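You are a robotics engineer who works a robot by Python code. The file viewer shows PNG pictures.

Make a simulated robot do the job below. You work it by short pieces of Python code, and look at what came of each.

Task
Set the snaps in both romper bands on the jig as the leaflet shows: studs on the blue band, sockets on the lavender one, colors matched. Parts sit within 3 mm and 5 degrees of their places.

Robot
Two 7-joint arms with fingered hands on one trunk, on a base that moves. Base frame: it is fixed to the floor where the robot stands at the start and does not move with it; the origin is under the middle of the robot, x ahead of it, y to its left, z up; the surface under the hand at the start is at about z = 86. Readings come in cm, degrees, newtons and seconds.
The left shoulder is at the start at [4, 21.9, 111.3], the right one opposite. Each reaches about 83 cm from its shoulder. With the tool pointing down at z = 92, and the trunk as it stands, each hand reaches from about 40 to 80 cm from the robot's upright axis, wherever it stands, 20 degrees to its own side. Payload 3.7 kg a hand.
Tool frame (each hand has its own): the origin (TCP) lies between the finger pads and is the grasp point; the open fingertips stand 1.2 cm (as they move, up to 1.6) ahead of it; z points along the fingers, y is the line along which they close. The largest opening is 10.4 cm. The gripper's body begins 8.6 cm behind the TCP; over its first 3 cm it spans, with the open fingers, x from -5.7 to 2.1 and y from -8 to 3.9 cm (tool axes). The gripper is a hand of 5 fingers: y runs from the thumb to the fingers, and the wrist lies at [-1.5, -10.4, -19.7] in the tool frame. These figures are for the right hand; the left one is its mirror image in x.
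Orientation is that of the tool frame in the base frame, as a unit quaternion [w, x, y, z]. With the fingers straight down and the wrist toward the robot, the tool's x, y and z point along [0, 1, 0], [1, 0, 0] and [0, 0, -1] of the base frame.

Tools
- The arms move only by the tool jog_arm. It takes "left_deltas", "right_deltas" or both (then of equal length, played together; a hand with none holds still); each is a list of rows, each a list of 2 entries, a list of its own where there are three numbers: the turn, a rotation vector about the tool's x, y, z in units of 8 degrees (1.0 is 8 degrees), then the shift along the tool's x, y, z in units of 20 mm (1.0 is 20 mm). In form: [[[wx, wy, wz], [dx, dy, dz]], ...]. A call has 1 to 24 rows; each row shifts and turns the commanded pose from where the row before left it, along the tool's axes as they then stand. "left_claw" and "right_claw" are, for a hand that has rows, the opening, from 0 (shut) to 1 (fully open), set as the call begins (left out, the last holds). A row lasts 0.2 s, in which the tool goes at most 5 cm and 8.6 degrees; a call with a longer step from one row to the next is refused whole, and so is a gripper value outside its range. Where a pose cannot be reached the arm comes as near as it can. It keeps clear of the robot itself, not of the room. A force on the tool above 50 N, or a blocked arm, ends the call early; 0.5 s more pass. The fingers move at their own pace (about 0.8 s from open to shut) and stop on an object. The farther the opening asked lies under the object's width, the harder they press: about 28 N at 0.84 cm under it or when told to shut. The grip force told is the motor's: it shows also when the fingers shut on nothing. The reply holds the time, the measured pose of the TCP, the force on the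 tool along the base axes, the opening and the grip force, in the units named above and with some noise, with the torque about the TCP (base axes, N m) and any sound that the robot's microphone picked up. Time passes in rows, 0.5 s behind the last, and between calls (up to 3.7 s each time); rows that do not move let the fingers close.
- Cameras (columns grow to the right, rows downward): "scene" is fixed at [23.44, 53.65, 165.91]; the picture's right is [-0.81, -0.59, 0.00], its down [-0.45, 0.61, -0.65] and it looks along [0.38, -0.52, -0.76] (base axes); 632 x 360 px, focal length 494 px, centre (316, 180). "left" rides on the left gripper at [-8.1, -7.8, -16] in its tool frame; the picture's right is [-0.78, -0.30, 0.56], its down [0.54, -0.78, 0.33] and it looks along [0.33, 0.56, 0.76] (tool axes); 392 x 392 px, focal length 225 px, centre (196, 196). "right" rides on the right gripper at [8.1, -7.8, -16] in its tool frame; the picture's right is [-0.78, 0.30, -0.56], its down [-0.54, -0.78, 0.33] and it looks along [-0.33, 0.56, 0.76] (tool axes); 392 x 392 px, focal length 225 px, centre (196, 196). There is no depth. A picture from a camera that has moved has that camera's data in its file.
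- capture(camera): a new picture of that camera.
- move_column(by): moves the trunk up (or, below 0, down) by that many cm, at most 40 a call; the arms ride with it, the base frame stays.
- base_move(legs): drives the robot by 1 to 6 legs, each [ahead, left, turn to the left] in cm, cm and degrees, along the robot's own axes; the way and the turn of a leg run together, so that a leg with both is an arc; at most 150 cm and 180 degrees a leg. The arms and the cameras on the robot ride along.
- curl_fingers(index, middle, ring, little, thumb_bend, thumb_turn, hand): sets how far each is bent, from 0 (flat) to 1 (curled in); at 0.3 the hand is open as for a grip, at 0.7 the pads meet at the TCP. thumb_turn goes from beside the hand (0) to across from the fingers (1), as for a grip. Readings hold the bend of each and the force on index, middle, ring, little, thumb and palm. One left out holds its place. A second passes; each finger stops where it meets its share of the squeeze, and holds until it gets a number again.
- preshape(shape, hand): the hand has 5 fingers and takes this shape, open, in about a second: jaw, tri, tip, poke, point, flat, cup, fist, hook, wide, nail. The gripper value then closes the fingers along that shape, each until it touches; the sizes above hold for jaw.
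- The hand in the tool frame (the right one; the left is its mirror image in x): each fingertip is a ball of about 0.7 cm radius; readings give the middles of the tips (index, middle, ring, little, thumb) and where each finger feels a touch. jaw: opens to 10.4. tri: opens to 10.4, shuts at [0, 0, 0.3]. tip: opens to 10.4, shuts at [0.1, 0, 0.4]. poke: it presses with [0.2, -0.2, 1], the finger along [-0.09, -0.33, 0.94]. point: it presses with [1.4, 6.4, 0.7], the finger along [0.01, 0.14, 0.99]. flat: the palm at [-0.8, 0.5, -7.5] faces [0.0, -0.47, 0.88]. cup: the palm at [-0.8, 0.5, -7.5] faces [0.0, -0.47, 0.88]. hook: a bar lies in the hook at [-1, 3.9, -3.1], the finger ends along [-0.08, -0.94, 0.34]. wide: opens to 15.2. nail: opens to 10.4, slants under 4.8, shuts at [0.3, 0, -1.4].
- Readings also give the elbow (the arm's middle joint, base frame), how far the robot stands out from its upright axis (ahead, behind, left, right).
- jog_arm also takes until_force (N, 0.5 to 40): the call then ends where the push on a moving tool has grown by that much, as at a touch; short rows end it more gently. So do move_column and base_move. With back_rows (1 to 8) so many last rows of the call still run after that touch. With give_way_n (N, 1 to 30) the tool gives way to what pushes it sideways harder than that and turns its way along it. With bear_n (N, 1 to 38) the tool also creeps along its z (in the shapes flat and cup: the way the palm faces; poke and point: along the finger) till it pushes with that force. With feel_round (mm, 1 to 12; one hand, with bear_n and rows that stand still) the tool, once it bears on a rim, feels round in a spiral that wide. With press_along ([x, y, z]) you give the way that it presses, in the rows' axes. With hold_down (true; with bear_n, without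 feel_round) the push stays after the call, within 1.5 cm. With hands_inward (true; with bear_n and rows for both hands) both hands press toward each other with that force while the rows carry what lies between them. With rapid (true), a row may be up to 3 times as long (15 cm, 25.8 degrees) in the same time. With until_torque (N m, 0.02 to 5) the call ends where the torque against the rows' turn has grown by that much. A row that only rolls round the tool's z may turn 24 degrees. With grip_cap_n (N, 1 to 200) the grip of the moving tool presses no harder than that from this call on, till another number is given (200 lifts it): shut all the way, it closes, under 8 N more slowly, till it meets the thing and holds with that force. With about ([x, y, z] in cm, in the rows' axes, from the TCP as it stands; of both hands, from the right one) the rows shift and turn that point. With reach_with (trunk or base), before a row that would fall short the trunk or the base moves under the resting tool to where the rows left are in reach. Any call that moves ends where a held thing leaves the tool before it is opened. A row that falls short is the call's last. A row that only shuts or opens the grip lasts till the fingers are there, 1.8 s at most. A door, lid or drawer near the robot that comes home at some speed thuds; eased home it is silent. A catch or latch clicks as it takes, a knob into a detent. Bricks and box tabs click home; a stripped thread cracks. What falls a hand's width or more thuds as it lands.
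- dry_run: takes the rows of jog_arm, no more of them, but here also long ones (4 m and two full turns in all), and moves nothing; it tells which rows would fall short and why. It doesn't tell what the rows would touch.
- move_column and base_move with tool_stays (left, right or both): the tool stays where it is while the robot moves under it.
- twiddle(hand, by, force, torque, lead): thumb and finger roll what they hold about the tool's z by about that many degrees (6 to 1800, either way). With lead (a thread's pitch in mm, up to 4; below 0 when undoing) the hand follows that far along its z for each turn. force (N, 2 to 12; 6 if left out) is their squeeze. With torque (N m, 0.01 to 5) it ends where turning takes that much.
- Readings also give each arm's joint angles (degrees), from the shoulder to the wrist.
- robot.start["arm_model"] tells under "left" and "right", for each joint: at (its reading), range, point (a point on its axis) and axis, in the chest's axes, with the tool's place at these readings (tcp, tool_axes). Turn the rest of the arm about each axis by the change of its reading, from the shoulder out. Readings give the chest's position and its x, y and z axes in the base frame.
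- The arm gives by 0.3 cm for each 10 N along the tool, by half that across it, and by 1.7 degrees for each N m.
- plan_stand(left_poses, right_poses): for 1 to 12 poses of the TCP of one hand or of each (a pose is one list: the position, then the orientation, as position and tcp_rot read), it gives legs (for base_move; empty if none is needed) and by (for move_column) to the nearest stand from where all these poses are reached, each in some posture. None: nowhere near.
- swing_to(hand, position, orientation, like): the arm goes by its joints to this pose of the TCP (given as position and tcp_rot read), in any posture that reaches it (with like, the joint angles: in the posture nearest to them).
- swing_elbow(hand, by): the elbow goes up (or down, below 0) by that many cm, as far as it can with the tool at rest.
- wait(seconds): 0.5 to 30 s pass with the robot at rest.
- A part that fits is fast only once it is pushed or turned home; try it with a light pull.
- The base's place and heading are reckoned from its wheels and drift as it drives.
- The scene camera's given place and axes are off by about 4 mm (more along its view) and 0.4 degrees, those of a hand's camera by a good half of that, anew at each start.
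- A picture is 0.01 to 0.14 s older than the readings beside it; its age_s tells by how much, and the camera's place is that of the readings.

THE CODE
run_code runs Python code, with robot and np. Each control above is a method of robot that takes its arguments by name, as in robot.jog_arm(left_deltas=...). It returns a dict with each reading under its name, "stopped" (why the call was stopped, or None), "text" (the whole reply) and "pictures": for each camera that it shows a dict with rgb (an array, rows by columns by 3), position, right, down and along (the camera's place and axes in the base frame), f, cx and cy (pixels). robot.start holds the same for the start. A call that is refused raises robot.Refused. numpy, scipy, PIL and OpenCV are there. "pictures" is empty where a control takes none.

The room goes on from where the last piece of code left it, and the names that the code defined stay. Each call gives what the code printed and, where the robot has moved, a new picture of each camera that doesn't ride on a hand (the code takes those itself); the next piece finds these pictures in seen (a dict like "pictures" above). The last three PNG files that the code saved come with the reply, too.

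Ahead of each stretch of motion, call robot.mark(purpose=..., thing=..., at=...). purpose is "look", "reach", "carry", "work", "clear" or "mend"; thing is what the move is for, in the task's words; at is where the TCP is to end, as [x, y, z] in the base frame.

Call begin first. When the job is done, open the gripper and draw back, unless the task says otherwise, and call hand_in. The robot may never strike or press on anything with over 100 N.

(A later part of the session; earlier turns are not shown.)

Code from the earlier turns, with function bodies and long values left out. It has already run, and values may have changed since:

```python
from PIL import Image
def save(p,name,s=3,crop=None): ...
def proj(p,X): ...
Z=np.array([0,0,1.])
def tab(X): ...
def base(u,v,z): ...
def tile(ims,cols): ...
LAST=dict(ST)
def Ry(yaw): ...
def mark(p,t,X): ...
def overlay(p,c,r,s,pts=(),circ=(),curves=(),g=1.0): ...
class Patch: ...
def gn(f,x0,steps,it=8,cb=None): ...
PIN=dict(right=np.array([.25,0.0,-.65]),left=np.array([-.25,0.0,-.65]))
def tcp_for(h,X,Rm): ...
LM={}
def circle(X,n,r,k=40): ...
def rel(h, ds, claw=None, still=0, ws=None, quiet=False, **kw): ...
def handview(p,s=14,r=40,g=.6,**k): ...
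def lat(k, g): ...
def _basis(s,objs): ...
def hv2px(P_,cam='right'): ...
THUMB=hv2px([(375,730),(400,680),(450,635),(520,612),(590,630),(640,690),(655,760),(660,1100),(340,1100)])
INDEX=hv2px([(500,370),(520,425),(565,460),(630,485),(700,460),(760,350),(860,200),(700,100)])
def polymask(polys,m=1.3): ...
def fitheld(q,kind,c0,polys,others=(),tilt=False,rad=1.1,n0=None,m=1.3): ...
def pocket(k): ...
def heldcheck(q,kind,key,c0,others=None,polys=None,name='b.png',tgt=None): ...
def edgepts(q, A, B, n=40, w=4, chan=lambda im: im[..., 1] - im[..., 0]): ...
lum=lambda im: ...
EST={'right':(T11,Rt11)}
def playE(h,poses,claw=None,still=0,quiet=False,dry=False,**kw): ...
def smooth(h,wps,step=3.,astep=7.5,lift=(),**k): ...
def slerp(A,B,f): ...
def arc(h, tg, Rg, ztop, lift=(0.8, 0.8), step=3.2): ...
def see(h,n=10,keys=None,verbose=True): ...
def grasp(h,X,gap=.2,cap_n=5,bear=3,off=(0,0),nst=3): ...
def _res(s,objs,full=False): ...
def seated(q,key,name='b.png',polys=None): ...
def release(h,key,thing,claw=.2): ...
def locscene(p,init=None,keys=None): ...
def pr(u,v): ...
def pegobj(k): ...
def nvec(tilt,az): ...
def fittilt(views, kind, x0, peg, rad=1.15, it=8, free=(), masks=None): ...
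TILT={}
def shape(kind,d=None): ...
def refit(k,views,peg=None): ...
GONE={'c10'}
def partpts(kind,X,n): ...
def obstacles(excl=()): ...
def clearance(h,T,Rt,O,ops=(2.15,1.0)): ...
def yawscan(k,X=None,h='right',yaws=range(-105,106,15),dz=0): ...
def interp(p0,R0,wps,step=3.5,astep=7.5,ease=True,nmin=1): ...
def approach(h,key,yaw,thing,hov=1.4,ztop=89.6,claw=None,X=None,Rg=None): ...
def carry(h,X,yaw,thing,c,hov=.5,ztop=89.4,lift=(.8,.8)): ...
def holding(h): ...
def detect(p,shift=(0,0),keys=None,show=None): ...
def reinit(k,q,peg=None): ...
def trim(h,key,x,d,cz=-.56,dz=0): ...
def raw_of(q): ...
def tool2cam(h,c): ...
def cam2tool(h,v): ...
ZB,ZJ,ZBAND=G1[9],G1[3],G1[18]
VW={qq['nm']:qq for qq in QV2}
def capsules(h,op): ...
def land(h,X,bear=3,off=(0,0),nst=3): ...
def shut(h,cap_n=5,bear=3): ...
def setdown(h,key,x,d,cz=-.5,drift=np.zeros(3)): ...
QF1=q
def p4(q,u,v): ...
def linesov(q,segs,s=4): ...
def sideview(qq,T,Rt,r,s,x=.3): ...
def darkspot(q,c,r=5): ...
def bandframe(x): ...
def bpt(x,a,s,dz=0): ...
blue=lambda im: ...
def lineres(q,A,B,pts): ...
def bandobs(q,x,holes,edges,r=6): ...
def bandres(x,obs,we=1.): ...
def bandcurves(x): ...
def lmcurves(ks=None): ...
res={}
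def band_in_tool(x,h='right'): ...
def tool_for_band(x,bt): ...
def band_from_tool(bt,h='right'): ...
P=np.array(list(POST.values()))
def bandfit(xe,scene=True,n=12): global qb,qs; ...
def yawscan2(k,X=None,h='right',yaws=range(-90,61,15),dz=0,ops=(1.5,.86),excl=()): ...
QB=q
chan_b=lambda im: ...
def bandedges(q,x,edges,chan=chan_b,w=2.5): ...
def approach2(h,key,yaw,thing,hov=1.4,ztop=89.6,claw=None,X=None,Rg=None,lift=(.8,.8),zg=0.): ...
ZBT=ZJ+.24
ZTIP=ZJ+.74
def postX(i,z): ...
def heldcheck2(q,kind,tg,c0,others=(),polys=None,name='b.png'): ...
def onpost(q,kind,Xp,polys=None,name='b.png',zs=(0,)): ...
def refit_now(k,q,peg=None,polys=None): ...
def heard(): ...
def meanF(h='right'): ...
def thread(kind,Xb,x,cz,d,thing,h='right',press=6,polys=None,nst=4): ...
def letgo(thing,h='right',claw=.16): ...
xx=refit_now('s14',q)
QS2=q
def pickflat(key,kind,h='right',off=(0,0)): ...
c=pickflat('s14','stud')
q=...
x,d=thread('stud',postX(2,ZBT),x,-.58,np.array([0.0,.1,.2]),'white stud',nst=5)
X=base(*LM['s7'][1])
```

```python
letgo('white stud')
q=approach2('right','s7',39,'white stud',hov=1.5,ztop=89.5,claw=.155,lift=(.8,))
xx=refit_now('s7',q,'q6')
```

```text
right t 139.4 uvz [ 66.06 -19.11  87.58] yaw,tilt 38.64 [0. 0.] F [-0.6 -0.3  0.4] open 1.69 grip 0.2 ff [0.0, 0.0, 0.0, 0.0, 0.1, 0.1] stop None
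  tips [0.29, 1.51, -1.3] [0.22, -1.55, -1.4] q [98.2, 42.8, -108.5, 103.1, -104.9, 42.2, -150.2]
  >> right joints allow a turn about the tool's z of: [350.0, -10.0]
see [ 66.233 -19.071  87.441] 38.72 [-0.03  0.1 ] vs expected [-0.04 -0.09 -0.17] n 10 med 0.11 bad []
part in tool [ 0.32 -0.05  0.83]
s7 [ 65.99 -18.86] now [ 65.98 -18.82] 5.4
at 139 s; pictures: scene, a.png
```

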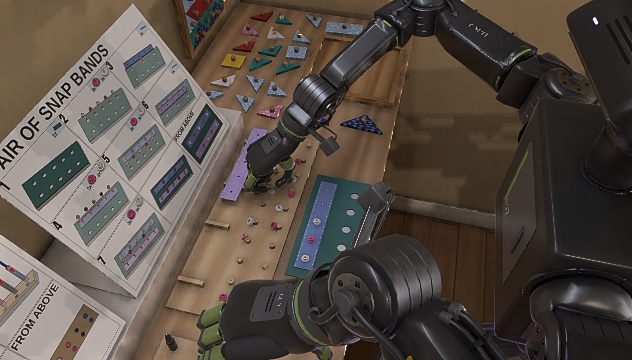

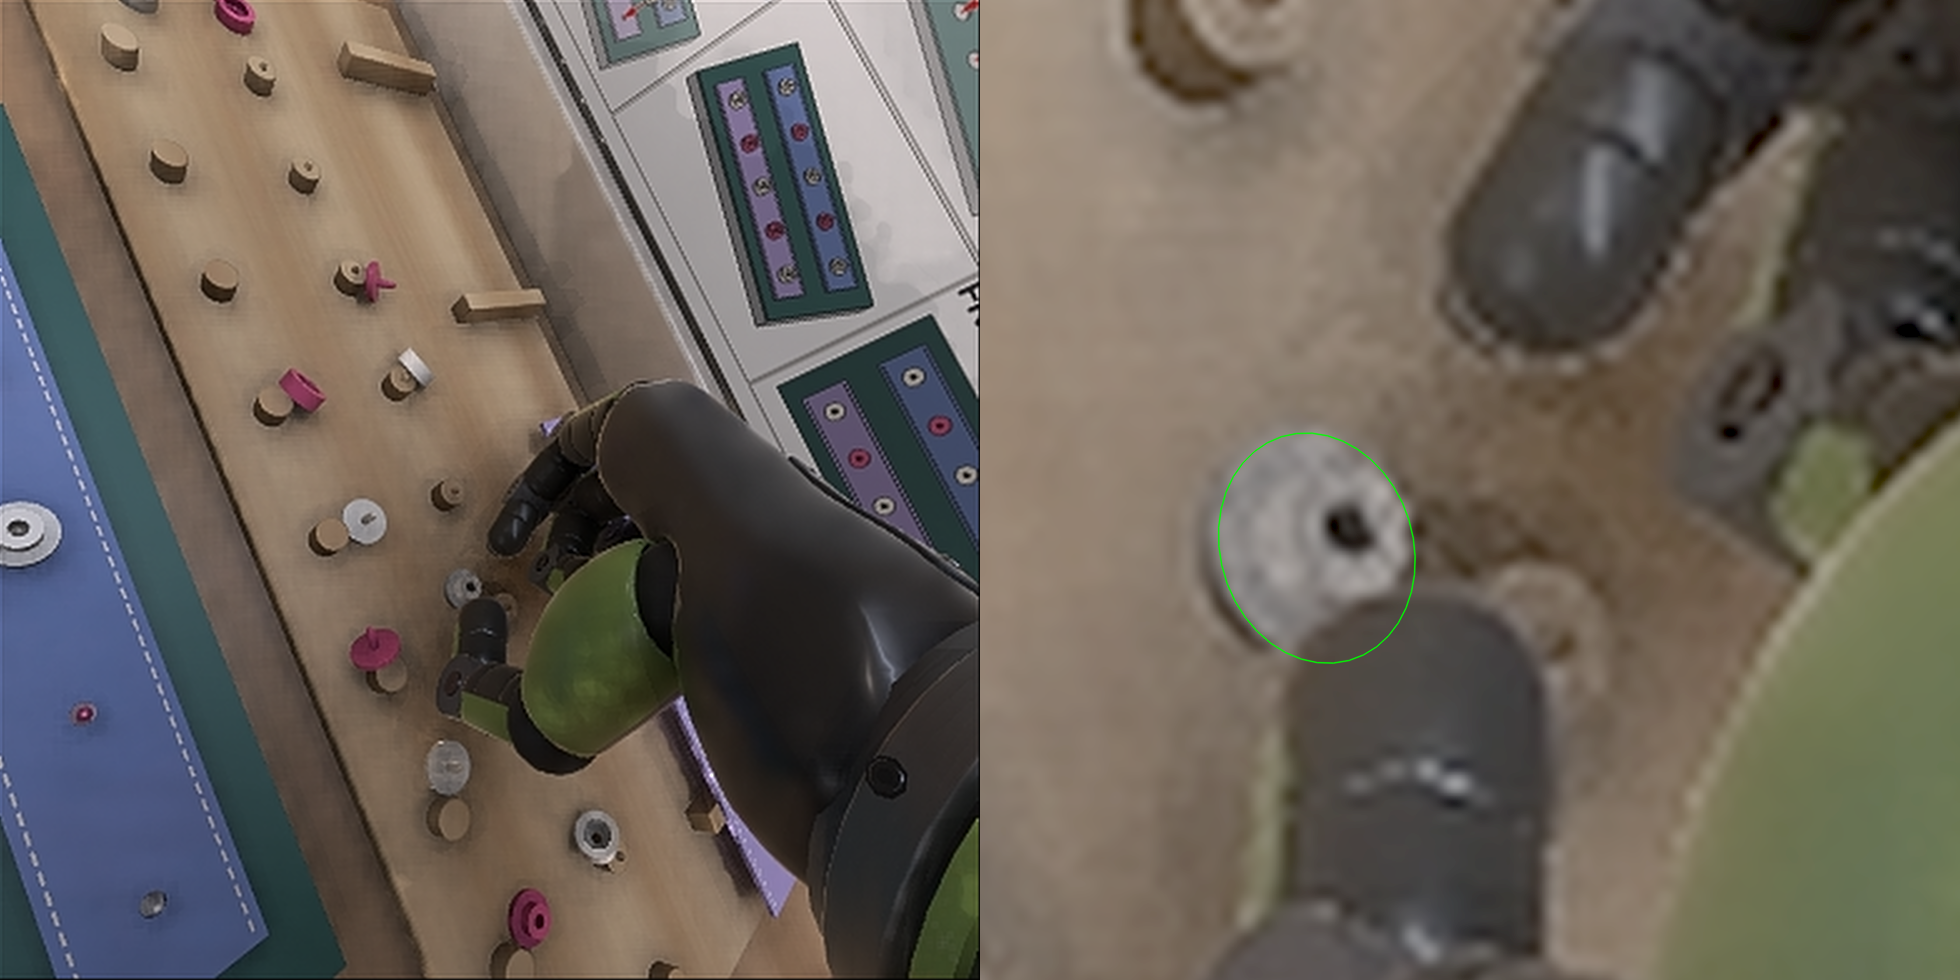

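```python
QS7=q
LM['s7'][1][:2]=(LM['s7'][1][:2]+xx)/2
c=pickflat('s7','stud',off=(-.02,-.04))
if c is not None:
    GONE.add('s7');c[2]=-.58
    tgX=postX(4,ZTIP)
    q=carry('right',tgX,5,'white stud',c,hov=.4,ztop=89.4)
    x,d=heldcheck2(q,'stud',tgX,c)
```

```text
right t 140.8 uvz [ 66.12 -18.92  86.  ] yaw,tilt 38.64 [0.07 0.09] F [ 0.6 -0.1  3.4] open 1.69 grip 0.0 ff [2.7, 0.0, 0.0, 0.0, 0.5, 0.0] stop None
  tips [0.29, 1.51, -1.3] [0.22, -1.55, -1.4] q [96.5, 42.4, -108.9, 102.5, -107.1, 40.9, -149.2]
  >> right_touch: [[0.61, 1.71, -0.74], -, -, -, [0.23, -1.6, -0.64]]
  >> right joints allow a turn about the tool's z of: [350.0, -10.0]
see [ 66.266 -18.931  85.985] 38.7 [-0.02  0.16] vs expected [ 0.02  0.07 -0.13] n 9 med 0.14 bad []
part in tool [ 0.25 -0.16 -0.63]
right t 142.3 uvz [ 66.09 -18.92  86.05] yaw,tilt 38.64 [0.07 0.09] F [-0.8  1.1  1.6] open 0.85 grip 5.4 ff [6.2, 0.0, 0.0, 0.0, 4.1, 0.0] stop None
  tips [0.28, 1.06, -1.38] [0.27, -1.31, -1.45] q [96.5, 42.5, -108.9, 102.6, -107.0, 41.0, -149.3]
  >> right_touch: [[0.28, 0.8, -0.81], -, -, -, [0.19, -0.78, -0.86]]
  >> right joints allow a turn about the tool's z of: [350.0, -10.0]
see [ 66.236 -18.931  86.036] 38.74 [-0.06  0.14] vs expected [-0.03  0.    0.05] n 9 med 0.1 bad []
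holding True [ 0.4   -0.148] -0.576 5.0
right t 144.6 uvz [ 55.14 -21.98  88.  ] yaw,tilt 5.27 [-0.21 -0.3 ] F [ 0.2 -0.3  0.8] open 0.8 grip 5.0 ff [3.8, 0.1, 0.1, 0.1, 3.8, 0.1] stop None
  tips [0.28, 1.06, -1.38] [0.27, -1.31, -1.45] q [98.7, 49.0, -108.5, 133.8, -132.0, 73.6, -91.3]
  >> right_touch: [[0.08, 0.48, -0.8], -, -, -, [0.1, -0.78, -0.85]]
  >> right joints allow a turn about the tool's z of: [300.0, -50.0]
see [ 55.227 -22.035  87.894] 5.25 [-0.18 -0.26] vs expected [-0.05 -0.11 -0.12] n 13 med 0.11 bad []
held [ 0.433 -0.167] 4.8 tilted fit [ 0.419 -0.171  0.034  0.011] 4.8 to target (tool) [0.071 0.078 0.275]
at 145 s; pictures: scene, a.png, c.png, b.png
```

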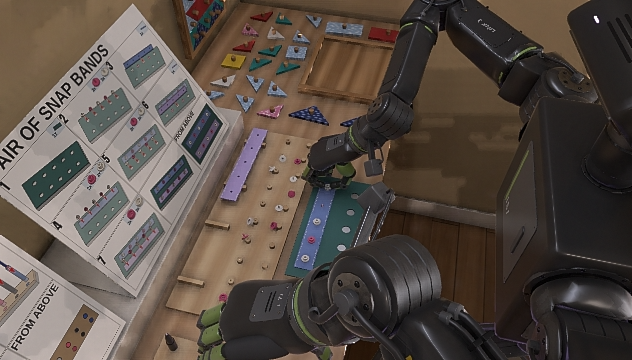

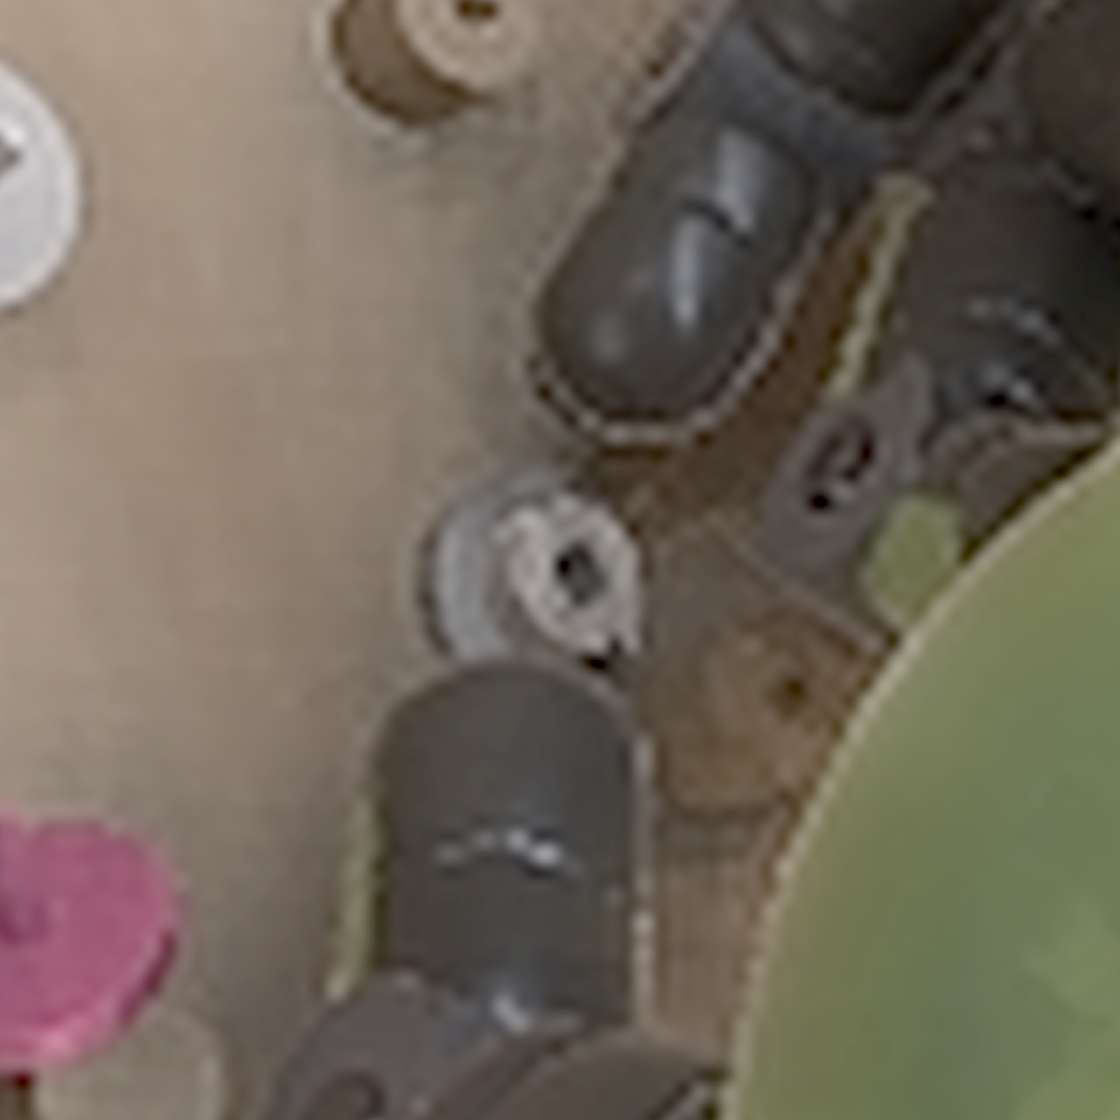

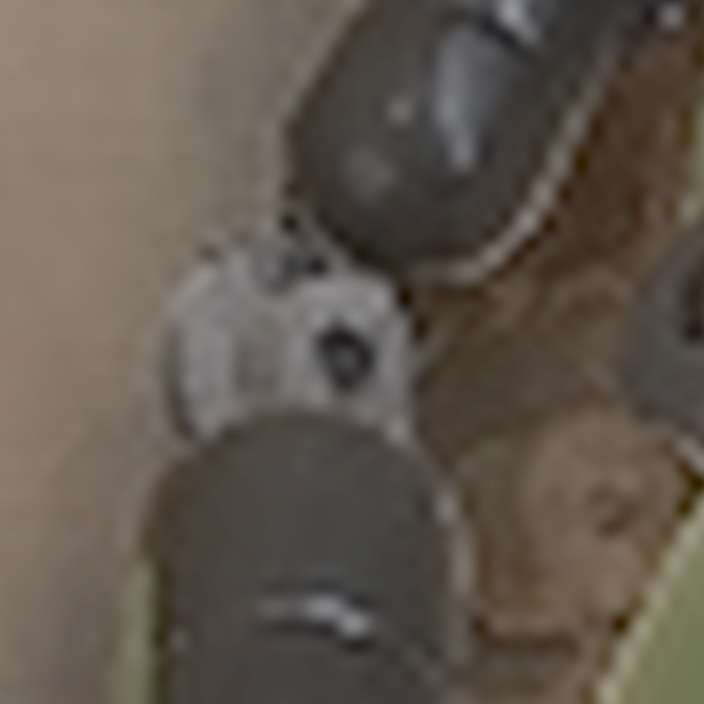

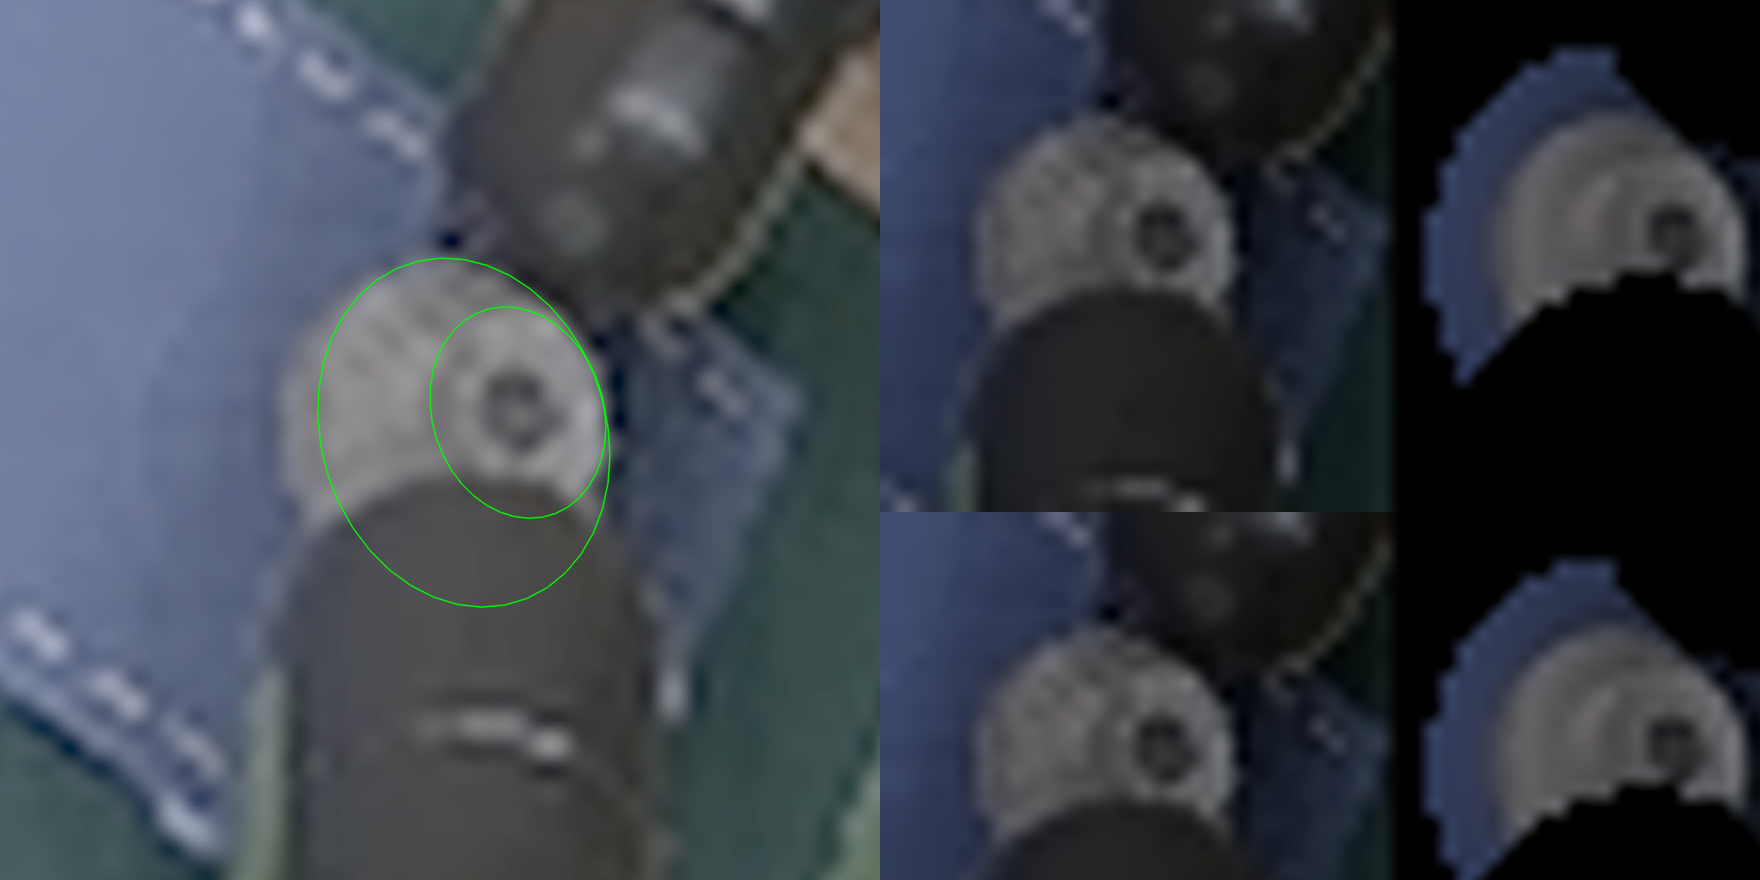

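```python
ims=[]
def postshape(ht=.45): return [('d',0,0,.225),('c',.125,0,ht-.15),('d',ht-.15,0,.125),('c',.08,ht-.15,ht),('d',ht,0,.08)]
def fitpost(views,uv,zb):
    X0=base(*uv,zb);pts=[Patch(v,X0+Z*.15,.55) for v in views]
    ob=lambda x:[(base(x[0],x[1],zb),Z,postshape()[1:]),(base(x[2],x[3],zb),Z,postshape()[:1])]
    x,e=gn(lambda x:np.r_[np.concatenate([pt.res(ob(x)) for pt in pts]),(x[:2]-x[2:])*30],[*uv,*uv],[.02]*4,8)
    return x,e,[pt.view(ob(x),10) for pt in pts]
for i in(3,4):
    X=postX(i,ZBT);x_,e,v=fitpost([QS7],P[i],ZBT);print(i,(x_-np.r_[P[i],P[i]]).round(3),e)
    ims.append(overlay(QS7,proj(QS7,X),12,18,curves=[(circle(X,Z,.225),(0,255,0)),(circle(X+Z*.3,Z,.125),(255,255,0)),(circle(X+Z*.48,Z,.05),(255,0,0))],g=.7));ims.append(overlay(QS7,proj(QS7,X),12,18,g=.7));ims.append(v[0])
save(tile(ims,3),'a.png',1)
```

```text
3 [ 0.    -0.023  0.001 -0.02 ] 7.353992807156743
4 [ 0.047 -0.019  0.021 -0.011] 6.274796964251925
at 145 s; pictures: none, as the robot has not moved
```

```python
P[4]+=[.04,-.02];P[3]+=[0,-.02]
x,d=thread('stud',postX(4,ZBT),x,-.58,np.array([0.01,.09,.2]),'white stud',nst=5)
```

```text
right t 146.0 uvz [ 55.34 -21.89  87.31] yaw,tilt 5.37 [-0.21 -0.3 ] F [ 0.1  0.2 -0.3] open 0.8 grip 5.2 ff [3.8, 0.0, 0.0, 0.0, 3.9, 0.0] stop None
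  tips [0.28, 1.06, -1.38] [0.27, -1.31, -1.45] q [97.9, 48.8, -108.9, 133.4, -133.1, 73.2, -91.2]
  >> right_touch: [[0.11, 0.52, -0.8], -, -, -, [0.05, -0.64, -0.78]]
  >> right joints allow a turn about the tool's z of: [300.0, -50.0]
[0.31 0.03 0.03]
see [ 55.331 -22.036  87.339] 5.33 [-0.19 -0.31] vs expected [ 0.1  -0.   -0.56] n 13 med 0.13 bad []
bottom over band 0.222
right t 147.4 uvz [ 55.2  -22.02  87.13] yaw,tilt 4.86 [ 0.37 -0.3 ] F [-0.5 -1.2  5.9] open 0.92 grip 5.0 ff [8.8, 0.0, 0.0, 0.1, 6.0, 0.1] stop None
  tips [0.28, 1.06, -1.38] [0.27, -1.31, -1.45] q [97.4, 48.7, -108.9, 133.5, -134.1, 73.5, -90.2]
  >> right_touch: [[0.32, 0.82, -0.82], -, -, -, [0.16, -0.74, -0.73]]
  >> right joints allow a turn about the tool's z of: [300.0, -50.0]
[-0.27 -0.93  4.94]
see [ 55.304 -21.977  87.179] 4.82 [ 0.23 -0.06] vs expected [-0.03  0.06 -0.16] n 13 med 0.13 bad []
bottom over band 0.061 []
at 147 s; pictures: scene, b.png
```

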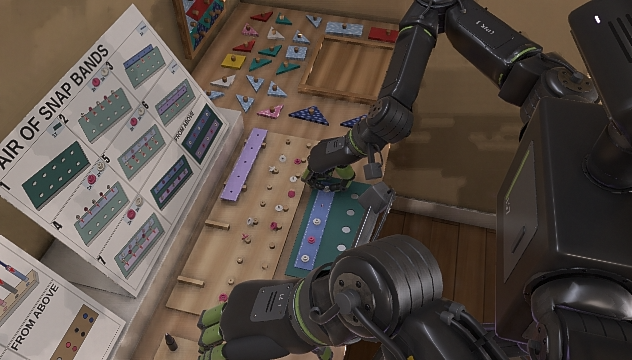

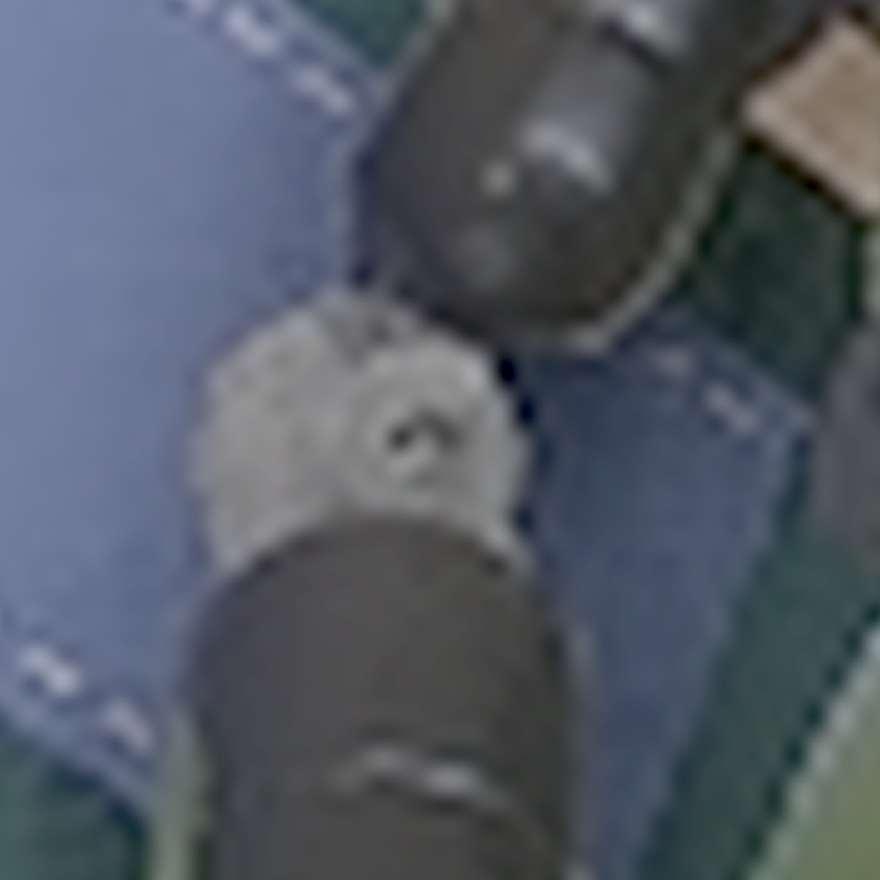

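```python
rel('right',[],still=4,bear_n=11);print(meanF(),heard())
q=see('right');T,Rt=EST['right'];print('bottom over band',round(T[2]+.58-ZBT,3))
Image.fromarray(handview(q,s=20,r=22)).save('b.png')
```

```text
right t 148.4 uvz [ 55.23 -22.02  87.1 ] yaw,tilt 4.86 [0.41 0.02] F [-0.8 -0.2 10.9] open 0.95 grip 5.2 ff [10.1, 0.1, 0.0, 0.0, 9.6, 0.0] stop None
  tips [0.28, 1.06, -1.4] [0.18, -1.38, -1.6] q [97.2, 48.8, -108.9, 133.4, -134.5, 73.4, -90.3]
  >> right_touch: [[0.1, 0.6, -0.78], -, -, -, [0.35, -0.76, -0.82]]
  >> right joints allow a turn about the tool's z of: [300.0, -50.0]
  >> heard: snap
[-0.55 -0.51  9.46] ['heard: snap']
see [ 55.338 -21.97   87.145] 4.88 [ 0.4  -0.02] vs expected [ 0.03  0.01 -0.03] n 13 med 0.1 bad []
bottom over band 0.028
at 149 s; pictures: scene, b.png
```

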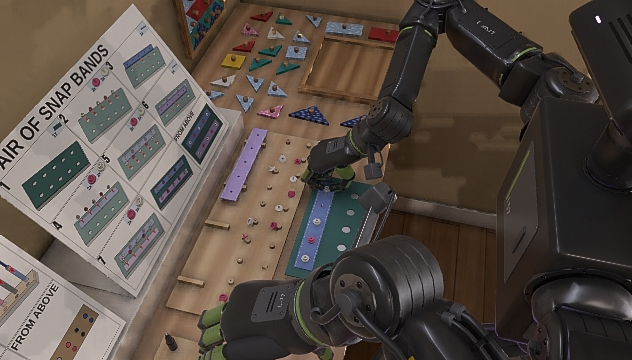

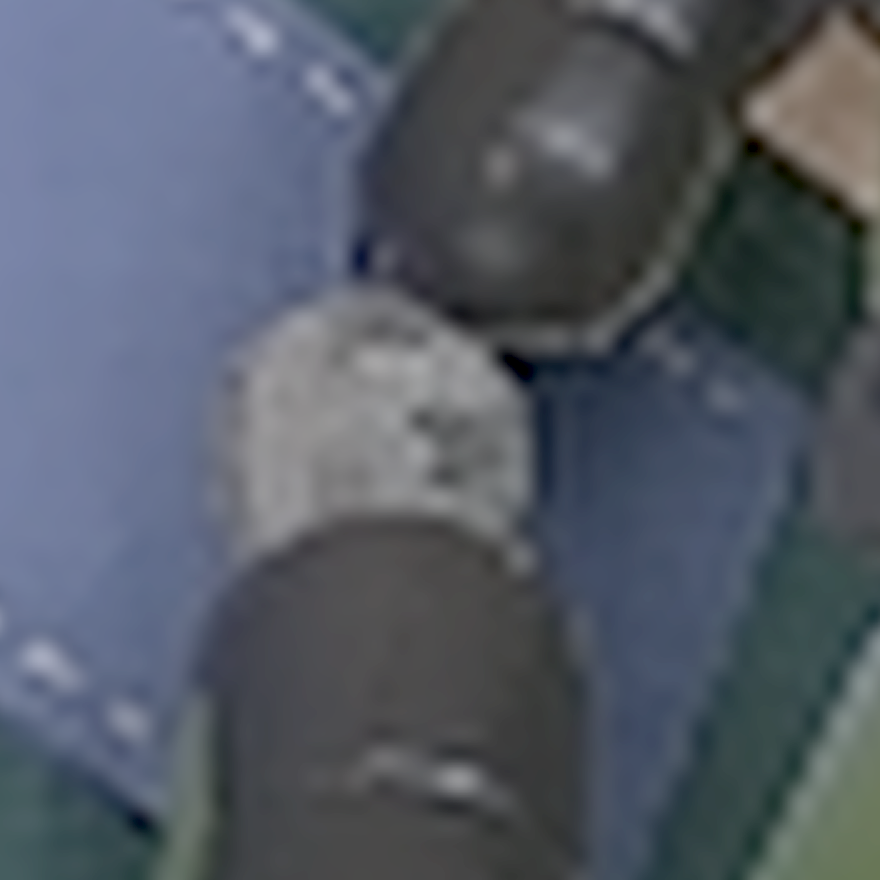

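```python
QF4=q
refit('s20',[QS7]+[VW[k] for k in('R0','R1','c6','R2') if k in VW],peg='p8')
refit('c19',[QS7],peg='p7');refit('c17',[QS7,QS2],peg='p5')
ims=[]
allv=[QS7,QS2,res[37][0],res[41][0],QB,QF1]+[VW[k] for k in('c6','c15','c13','R0','R1')]
for k,(kind,x0,peg) in TILT.items():
    x_,e,v=fittilt(allv,kind,x0,peg);print(k,x0.round(2),x_.round(2),round(e,1),len(v));TILT[k][1]=x_;ims+=(v+[v[0]*0]*4)[:4]
save(tile(ims,4),'a.png',1)
yawscan2('s20',ops=(1.6,.9),yaws=range(-64,-38,2));yawscan2('s20',ops=(1.6,.9),yaws=range(-110,-84,3))
```

```text
s20 [ 63.25 -28.53] [ 63.25 -28.54] 4.5 4
c19 [ 62.76 -23.38] [ 62.78 -23.39] 6.1 1
c17 [ 63.53 -15.4 ] [ 63.54 -15.39] 5.2 2
c8 [ 67.73 -24.71   0.42  45.48 -15.39] [ 67.72 -24.76   0.47  45.72 -10.89] 6.2 2
c18 [ 61.98 -19.25   0.53  56.82 101.12] [ 61.98 -19.24   0.54  56.41 101.99] 4.5 3
k9 [ 66.58 -28.36   0.5   38.59 117.4 ] [ 66.47 -28.28   0.47  43.77 111.72] 6.9 3
k16 [ 63.   -10.84   0.48  45.07  28.8 ] [ 62.99 -10.83   0.47  43.94  28.56] 5.4 6
k5 [ 67.7  -10.72   0.46  47.42  22.26] [ 67.69 -10.71   0.45  47.3   23.15] 6.4 5
c4 [ 67.64  -6.97   0.66  40.32 -27.22] [ 67.62  -6.86   0.55  46.86 -38.88] 7.2 5
s20  -64:-0.03(p7) -62:0.03(p7) -60:0.10(p7) -58:0.19(p7) -56:0.29 -54:0.27 -52:0.24 -50:0.20 -48:0.16(p8) -46:0.13(p8) -44:0.09(p8) -42:0.05(p8) -40:0.01(p8)
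s20  -110:-0.06(p8) -107:-0.00(p8) -104:0.06(p8) -101:0.12(p8) -98:0.17(p8) -95:0.23 -92:0.25 -89:0.11(p7) -86:-0.00(p7)
at 149 s; pictures: a.png
```

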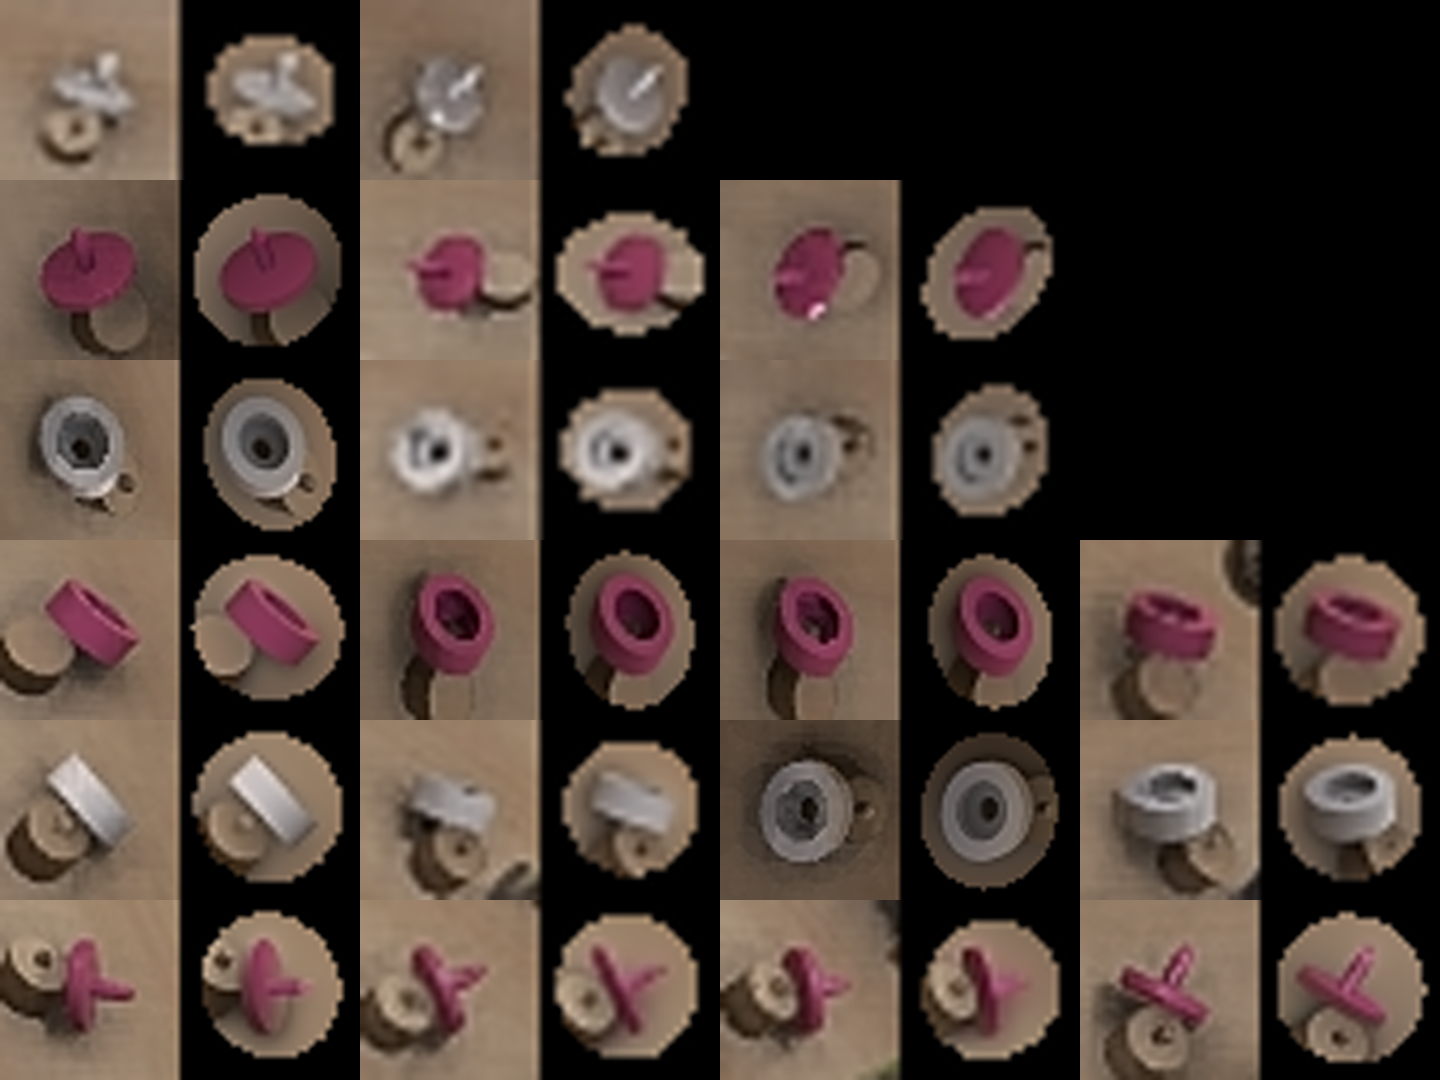

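```python
letgo('white stud')
q=approach2('right','s20',-54,'pink stud',hov=1.5,ztop=89.5,claw=.15,lift=(.9,))
xx=refit_now('s20',q,'p8')
```

```text
right t 152.3 uvz [ 63.08 -28.76  87.19] yaw,tilt -53.8 [-0.31 -0.27] F [0.4 0.5 0.5] open 1.64 grip 0.1 ff [0.0, 0.0, 0.0, 0.0, 0.0, 0.0] stop None
  tips [0.33, 1.57, -1.47] [0.23, -1.52, -1.44] q [96.0, 37.3, -105.2, 108.8, -119.2, 99.3, -54.9]
  >> right joints allow a turn about the tool's z of: [250.0, -90.0]
see [ 63.023 -28.811  87.205] -53.68 [-0.24 -0.13] vs expected [-0.09 -0.   -0.41] n 7 med 0.08 bad []
part in tool [ 0.35 -0.08  0.59]
s20 [ 63.25 -28.54] now [ 63.25 -28.51] 5.2
at 152 s; pictures: scene, a.png
```

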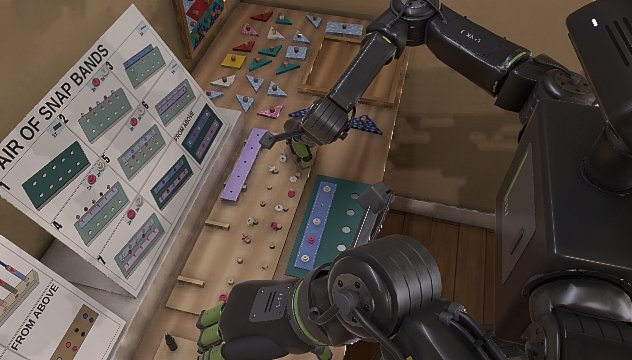

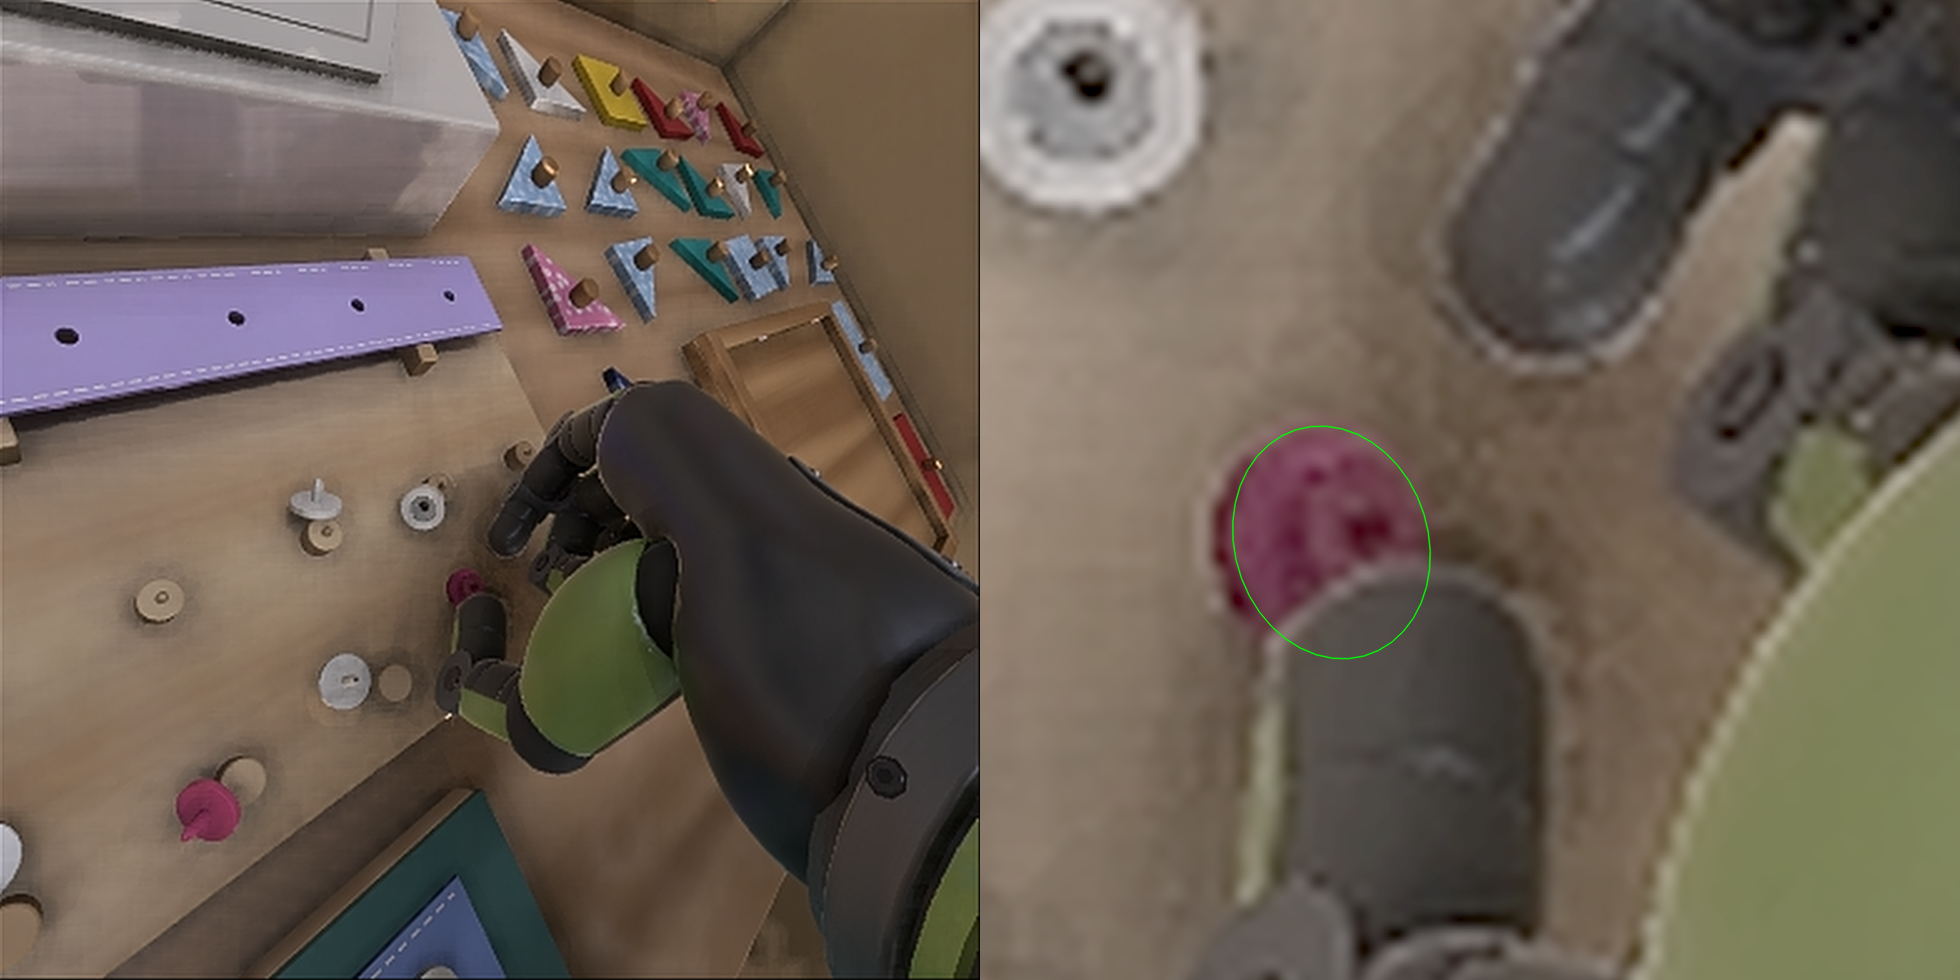

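```python
QS20=q
def letgo(thing,h='right',claw=.16,F=None):
    F=max(tab(np.array(LAST[h+'_wrist_force']))[2],0) if F is None else F
    mark('clear',thing,EST[h][0]+Z*.6);rel(h,[(0,0,-.12-.012*F),(0,0,-.15),(0,0,-.5)],claw=claw,quiet=True);T,Rt=EST[h];EST[h]=(T+Z*(.77-.039*F),Rt)
LM['s20'][1][:2]=(LM['s20'][1][:2]+xx)/2
c=pickflat('s20','stud',off=(-.03,0))
if c is not None:
    GONE.add('s20');c[2]=-.58
    tgX=postX(3,ZTIP)
    q=carry('right',tgX,-25,'pink stud',c,hov=.45,ztop=89.3)
    x,d=heldcheck2(q,'stud',tgX,c)
```

```text
right t 153.5 uvz [ 63.18 -28.76  86.09] yaw,tilt -53.8 [-0.07 -0.36] F [0.5 0.1 3. ] open 1.65 grip 0.1 ff [3.4, 0.0, 0.0, 0.0, 0.3, 0.0] stop None
  tips [0.33, 1.57, -1.47] [0.23, -1.52, -1.44] q [94.7, 37.0, -105.9, 108.2, -120.6, 98.3, -54.2]
  >> right_touch: [[0.67, 1.66, -0.73], -, -, -, [0.26, -1.49, -0.71]]
  >> right joints allow a turn about the tool's z of: [250.0, -90.0]
see [ 63.14  -28.816  86.005] -53.74 [-0.2  -0.26] vs expected [ 0.05  0.   -0.11] n 7 med 0.07 bad []
part in tool [ 0.26 -0.17 -0.61]
right t 155.2 uvz [ 63.18 -28.76  86.14] yaw,tilt -53.8 [-0.07 -0.36] F [ 0.2 -1.2  3.6] open 0.93 grip 5.2 ff [6.6, 0.1, 0.0, 0.0, 3.3, 0.1] stop None
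  tips [0.52, 1.12, -1.4] [0.29, -1.29, -1.49] q [94.7, 37.0, -105.9, 108.3, -120.6, 98.4, -54.3]
  >> right_touch: [[0.44, 0.99, -0.74], -, -, -, [0.21, -0.84, -0.84]]
  >> right joints allow a turn about the tool's z of: [250.0, -90.0]
see [ 63.144 -28.819  86.043] -53.69 [-0.13 -0.19] vs expected [ 0.   -0.    0.04] n 6 med 0.09 bad []
holding True [ 0.356 -0.089] -0.57 4.8
right t 157.7 uvz [ 55.28 -17.71  87.88] yaw,tilt -25.19 [-0.06 -0.15] F [ 0.3  1.2 -0.1] open 0.8 grip 2.7 ff [3.4, 0.1, 0.0, 0.0, 3.5, 0.0] stop None
  tips [0.28, 0.93, -1.3] [0.28, -1.36, -1.57] q [96.5, 28.4, -103.8, 126.2, -122.5, 98.6, -56.8]
  >> right_touch: [[-0.04, 0.53, -0.82], -, -, -, [0.14, -0.8, -0.88]]
  >> right joints allow a turn about the tool's z of: [260.0, -80.0]
see [ 55.191 -17.757  87.937] -25.21 [-0.17 -0.13] vs expected [ 0.1  -0.02 -0.13] n 13 med 0.08 bad []
held [ 0.388 -0.163] 4.3 tilted fit [ 0.39  -0.154 -0.005 -0.054] 4.3 to target (tool) [-0.062 -0.028  0.318]
at 158 s; pictures: scene, a.png, c.png, b.png
```

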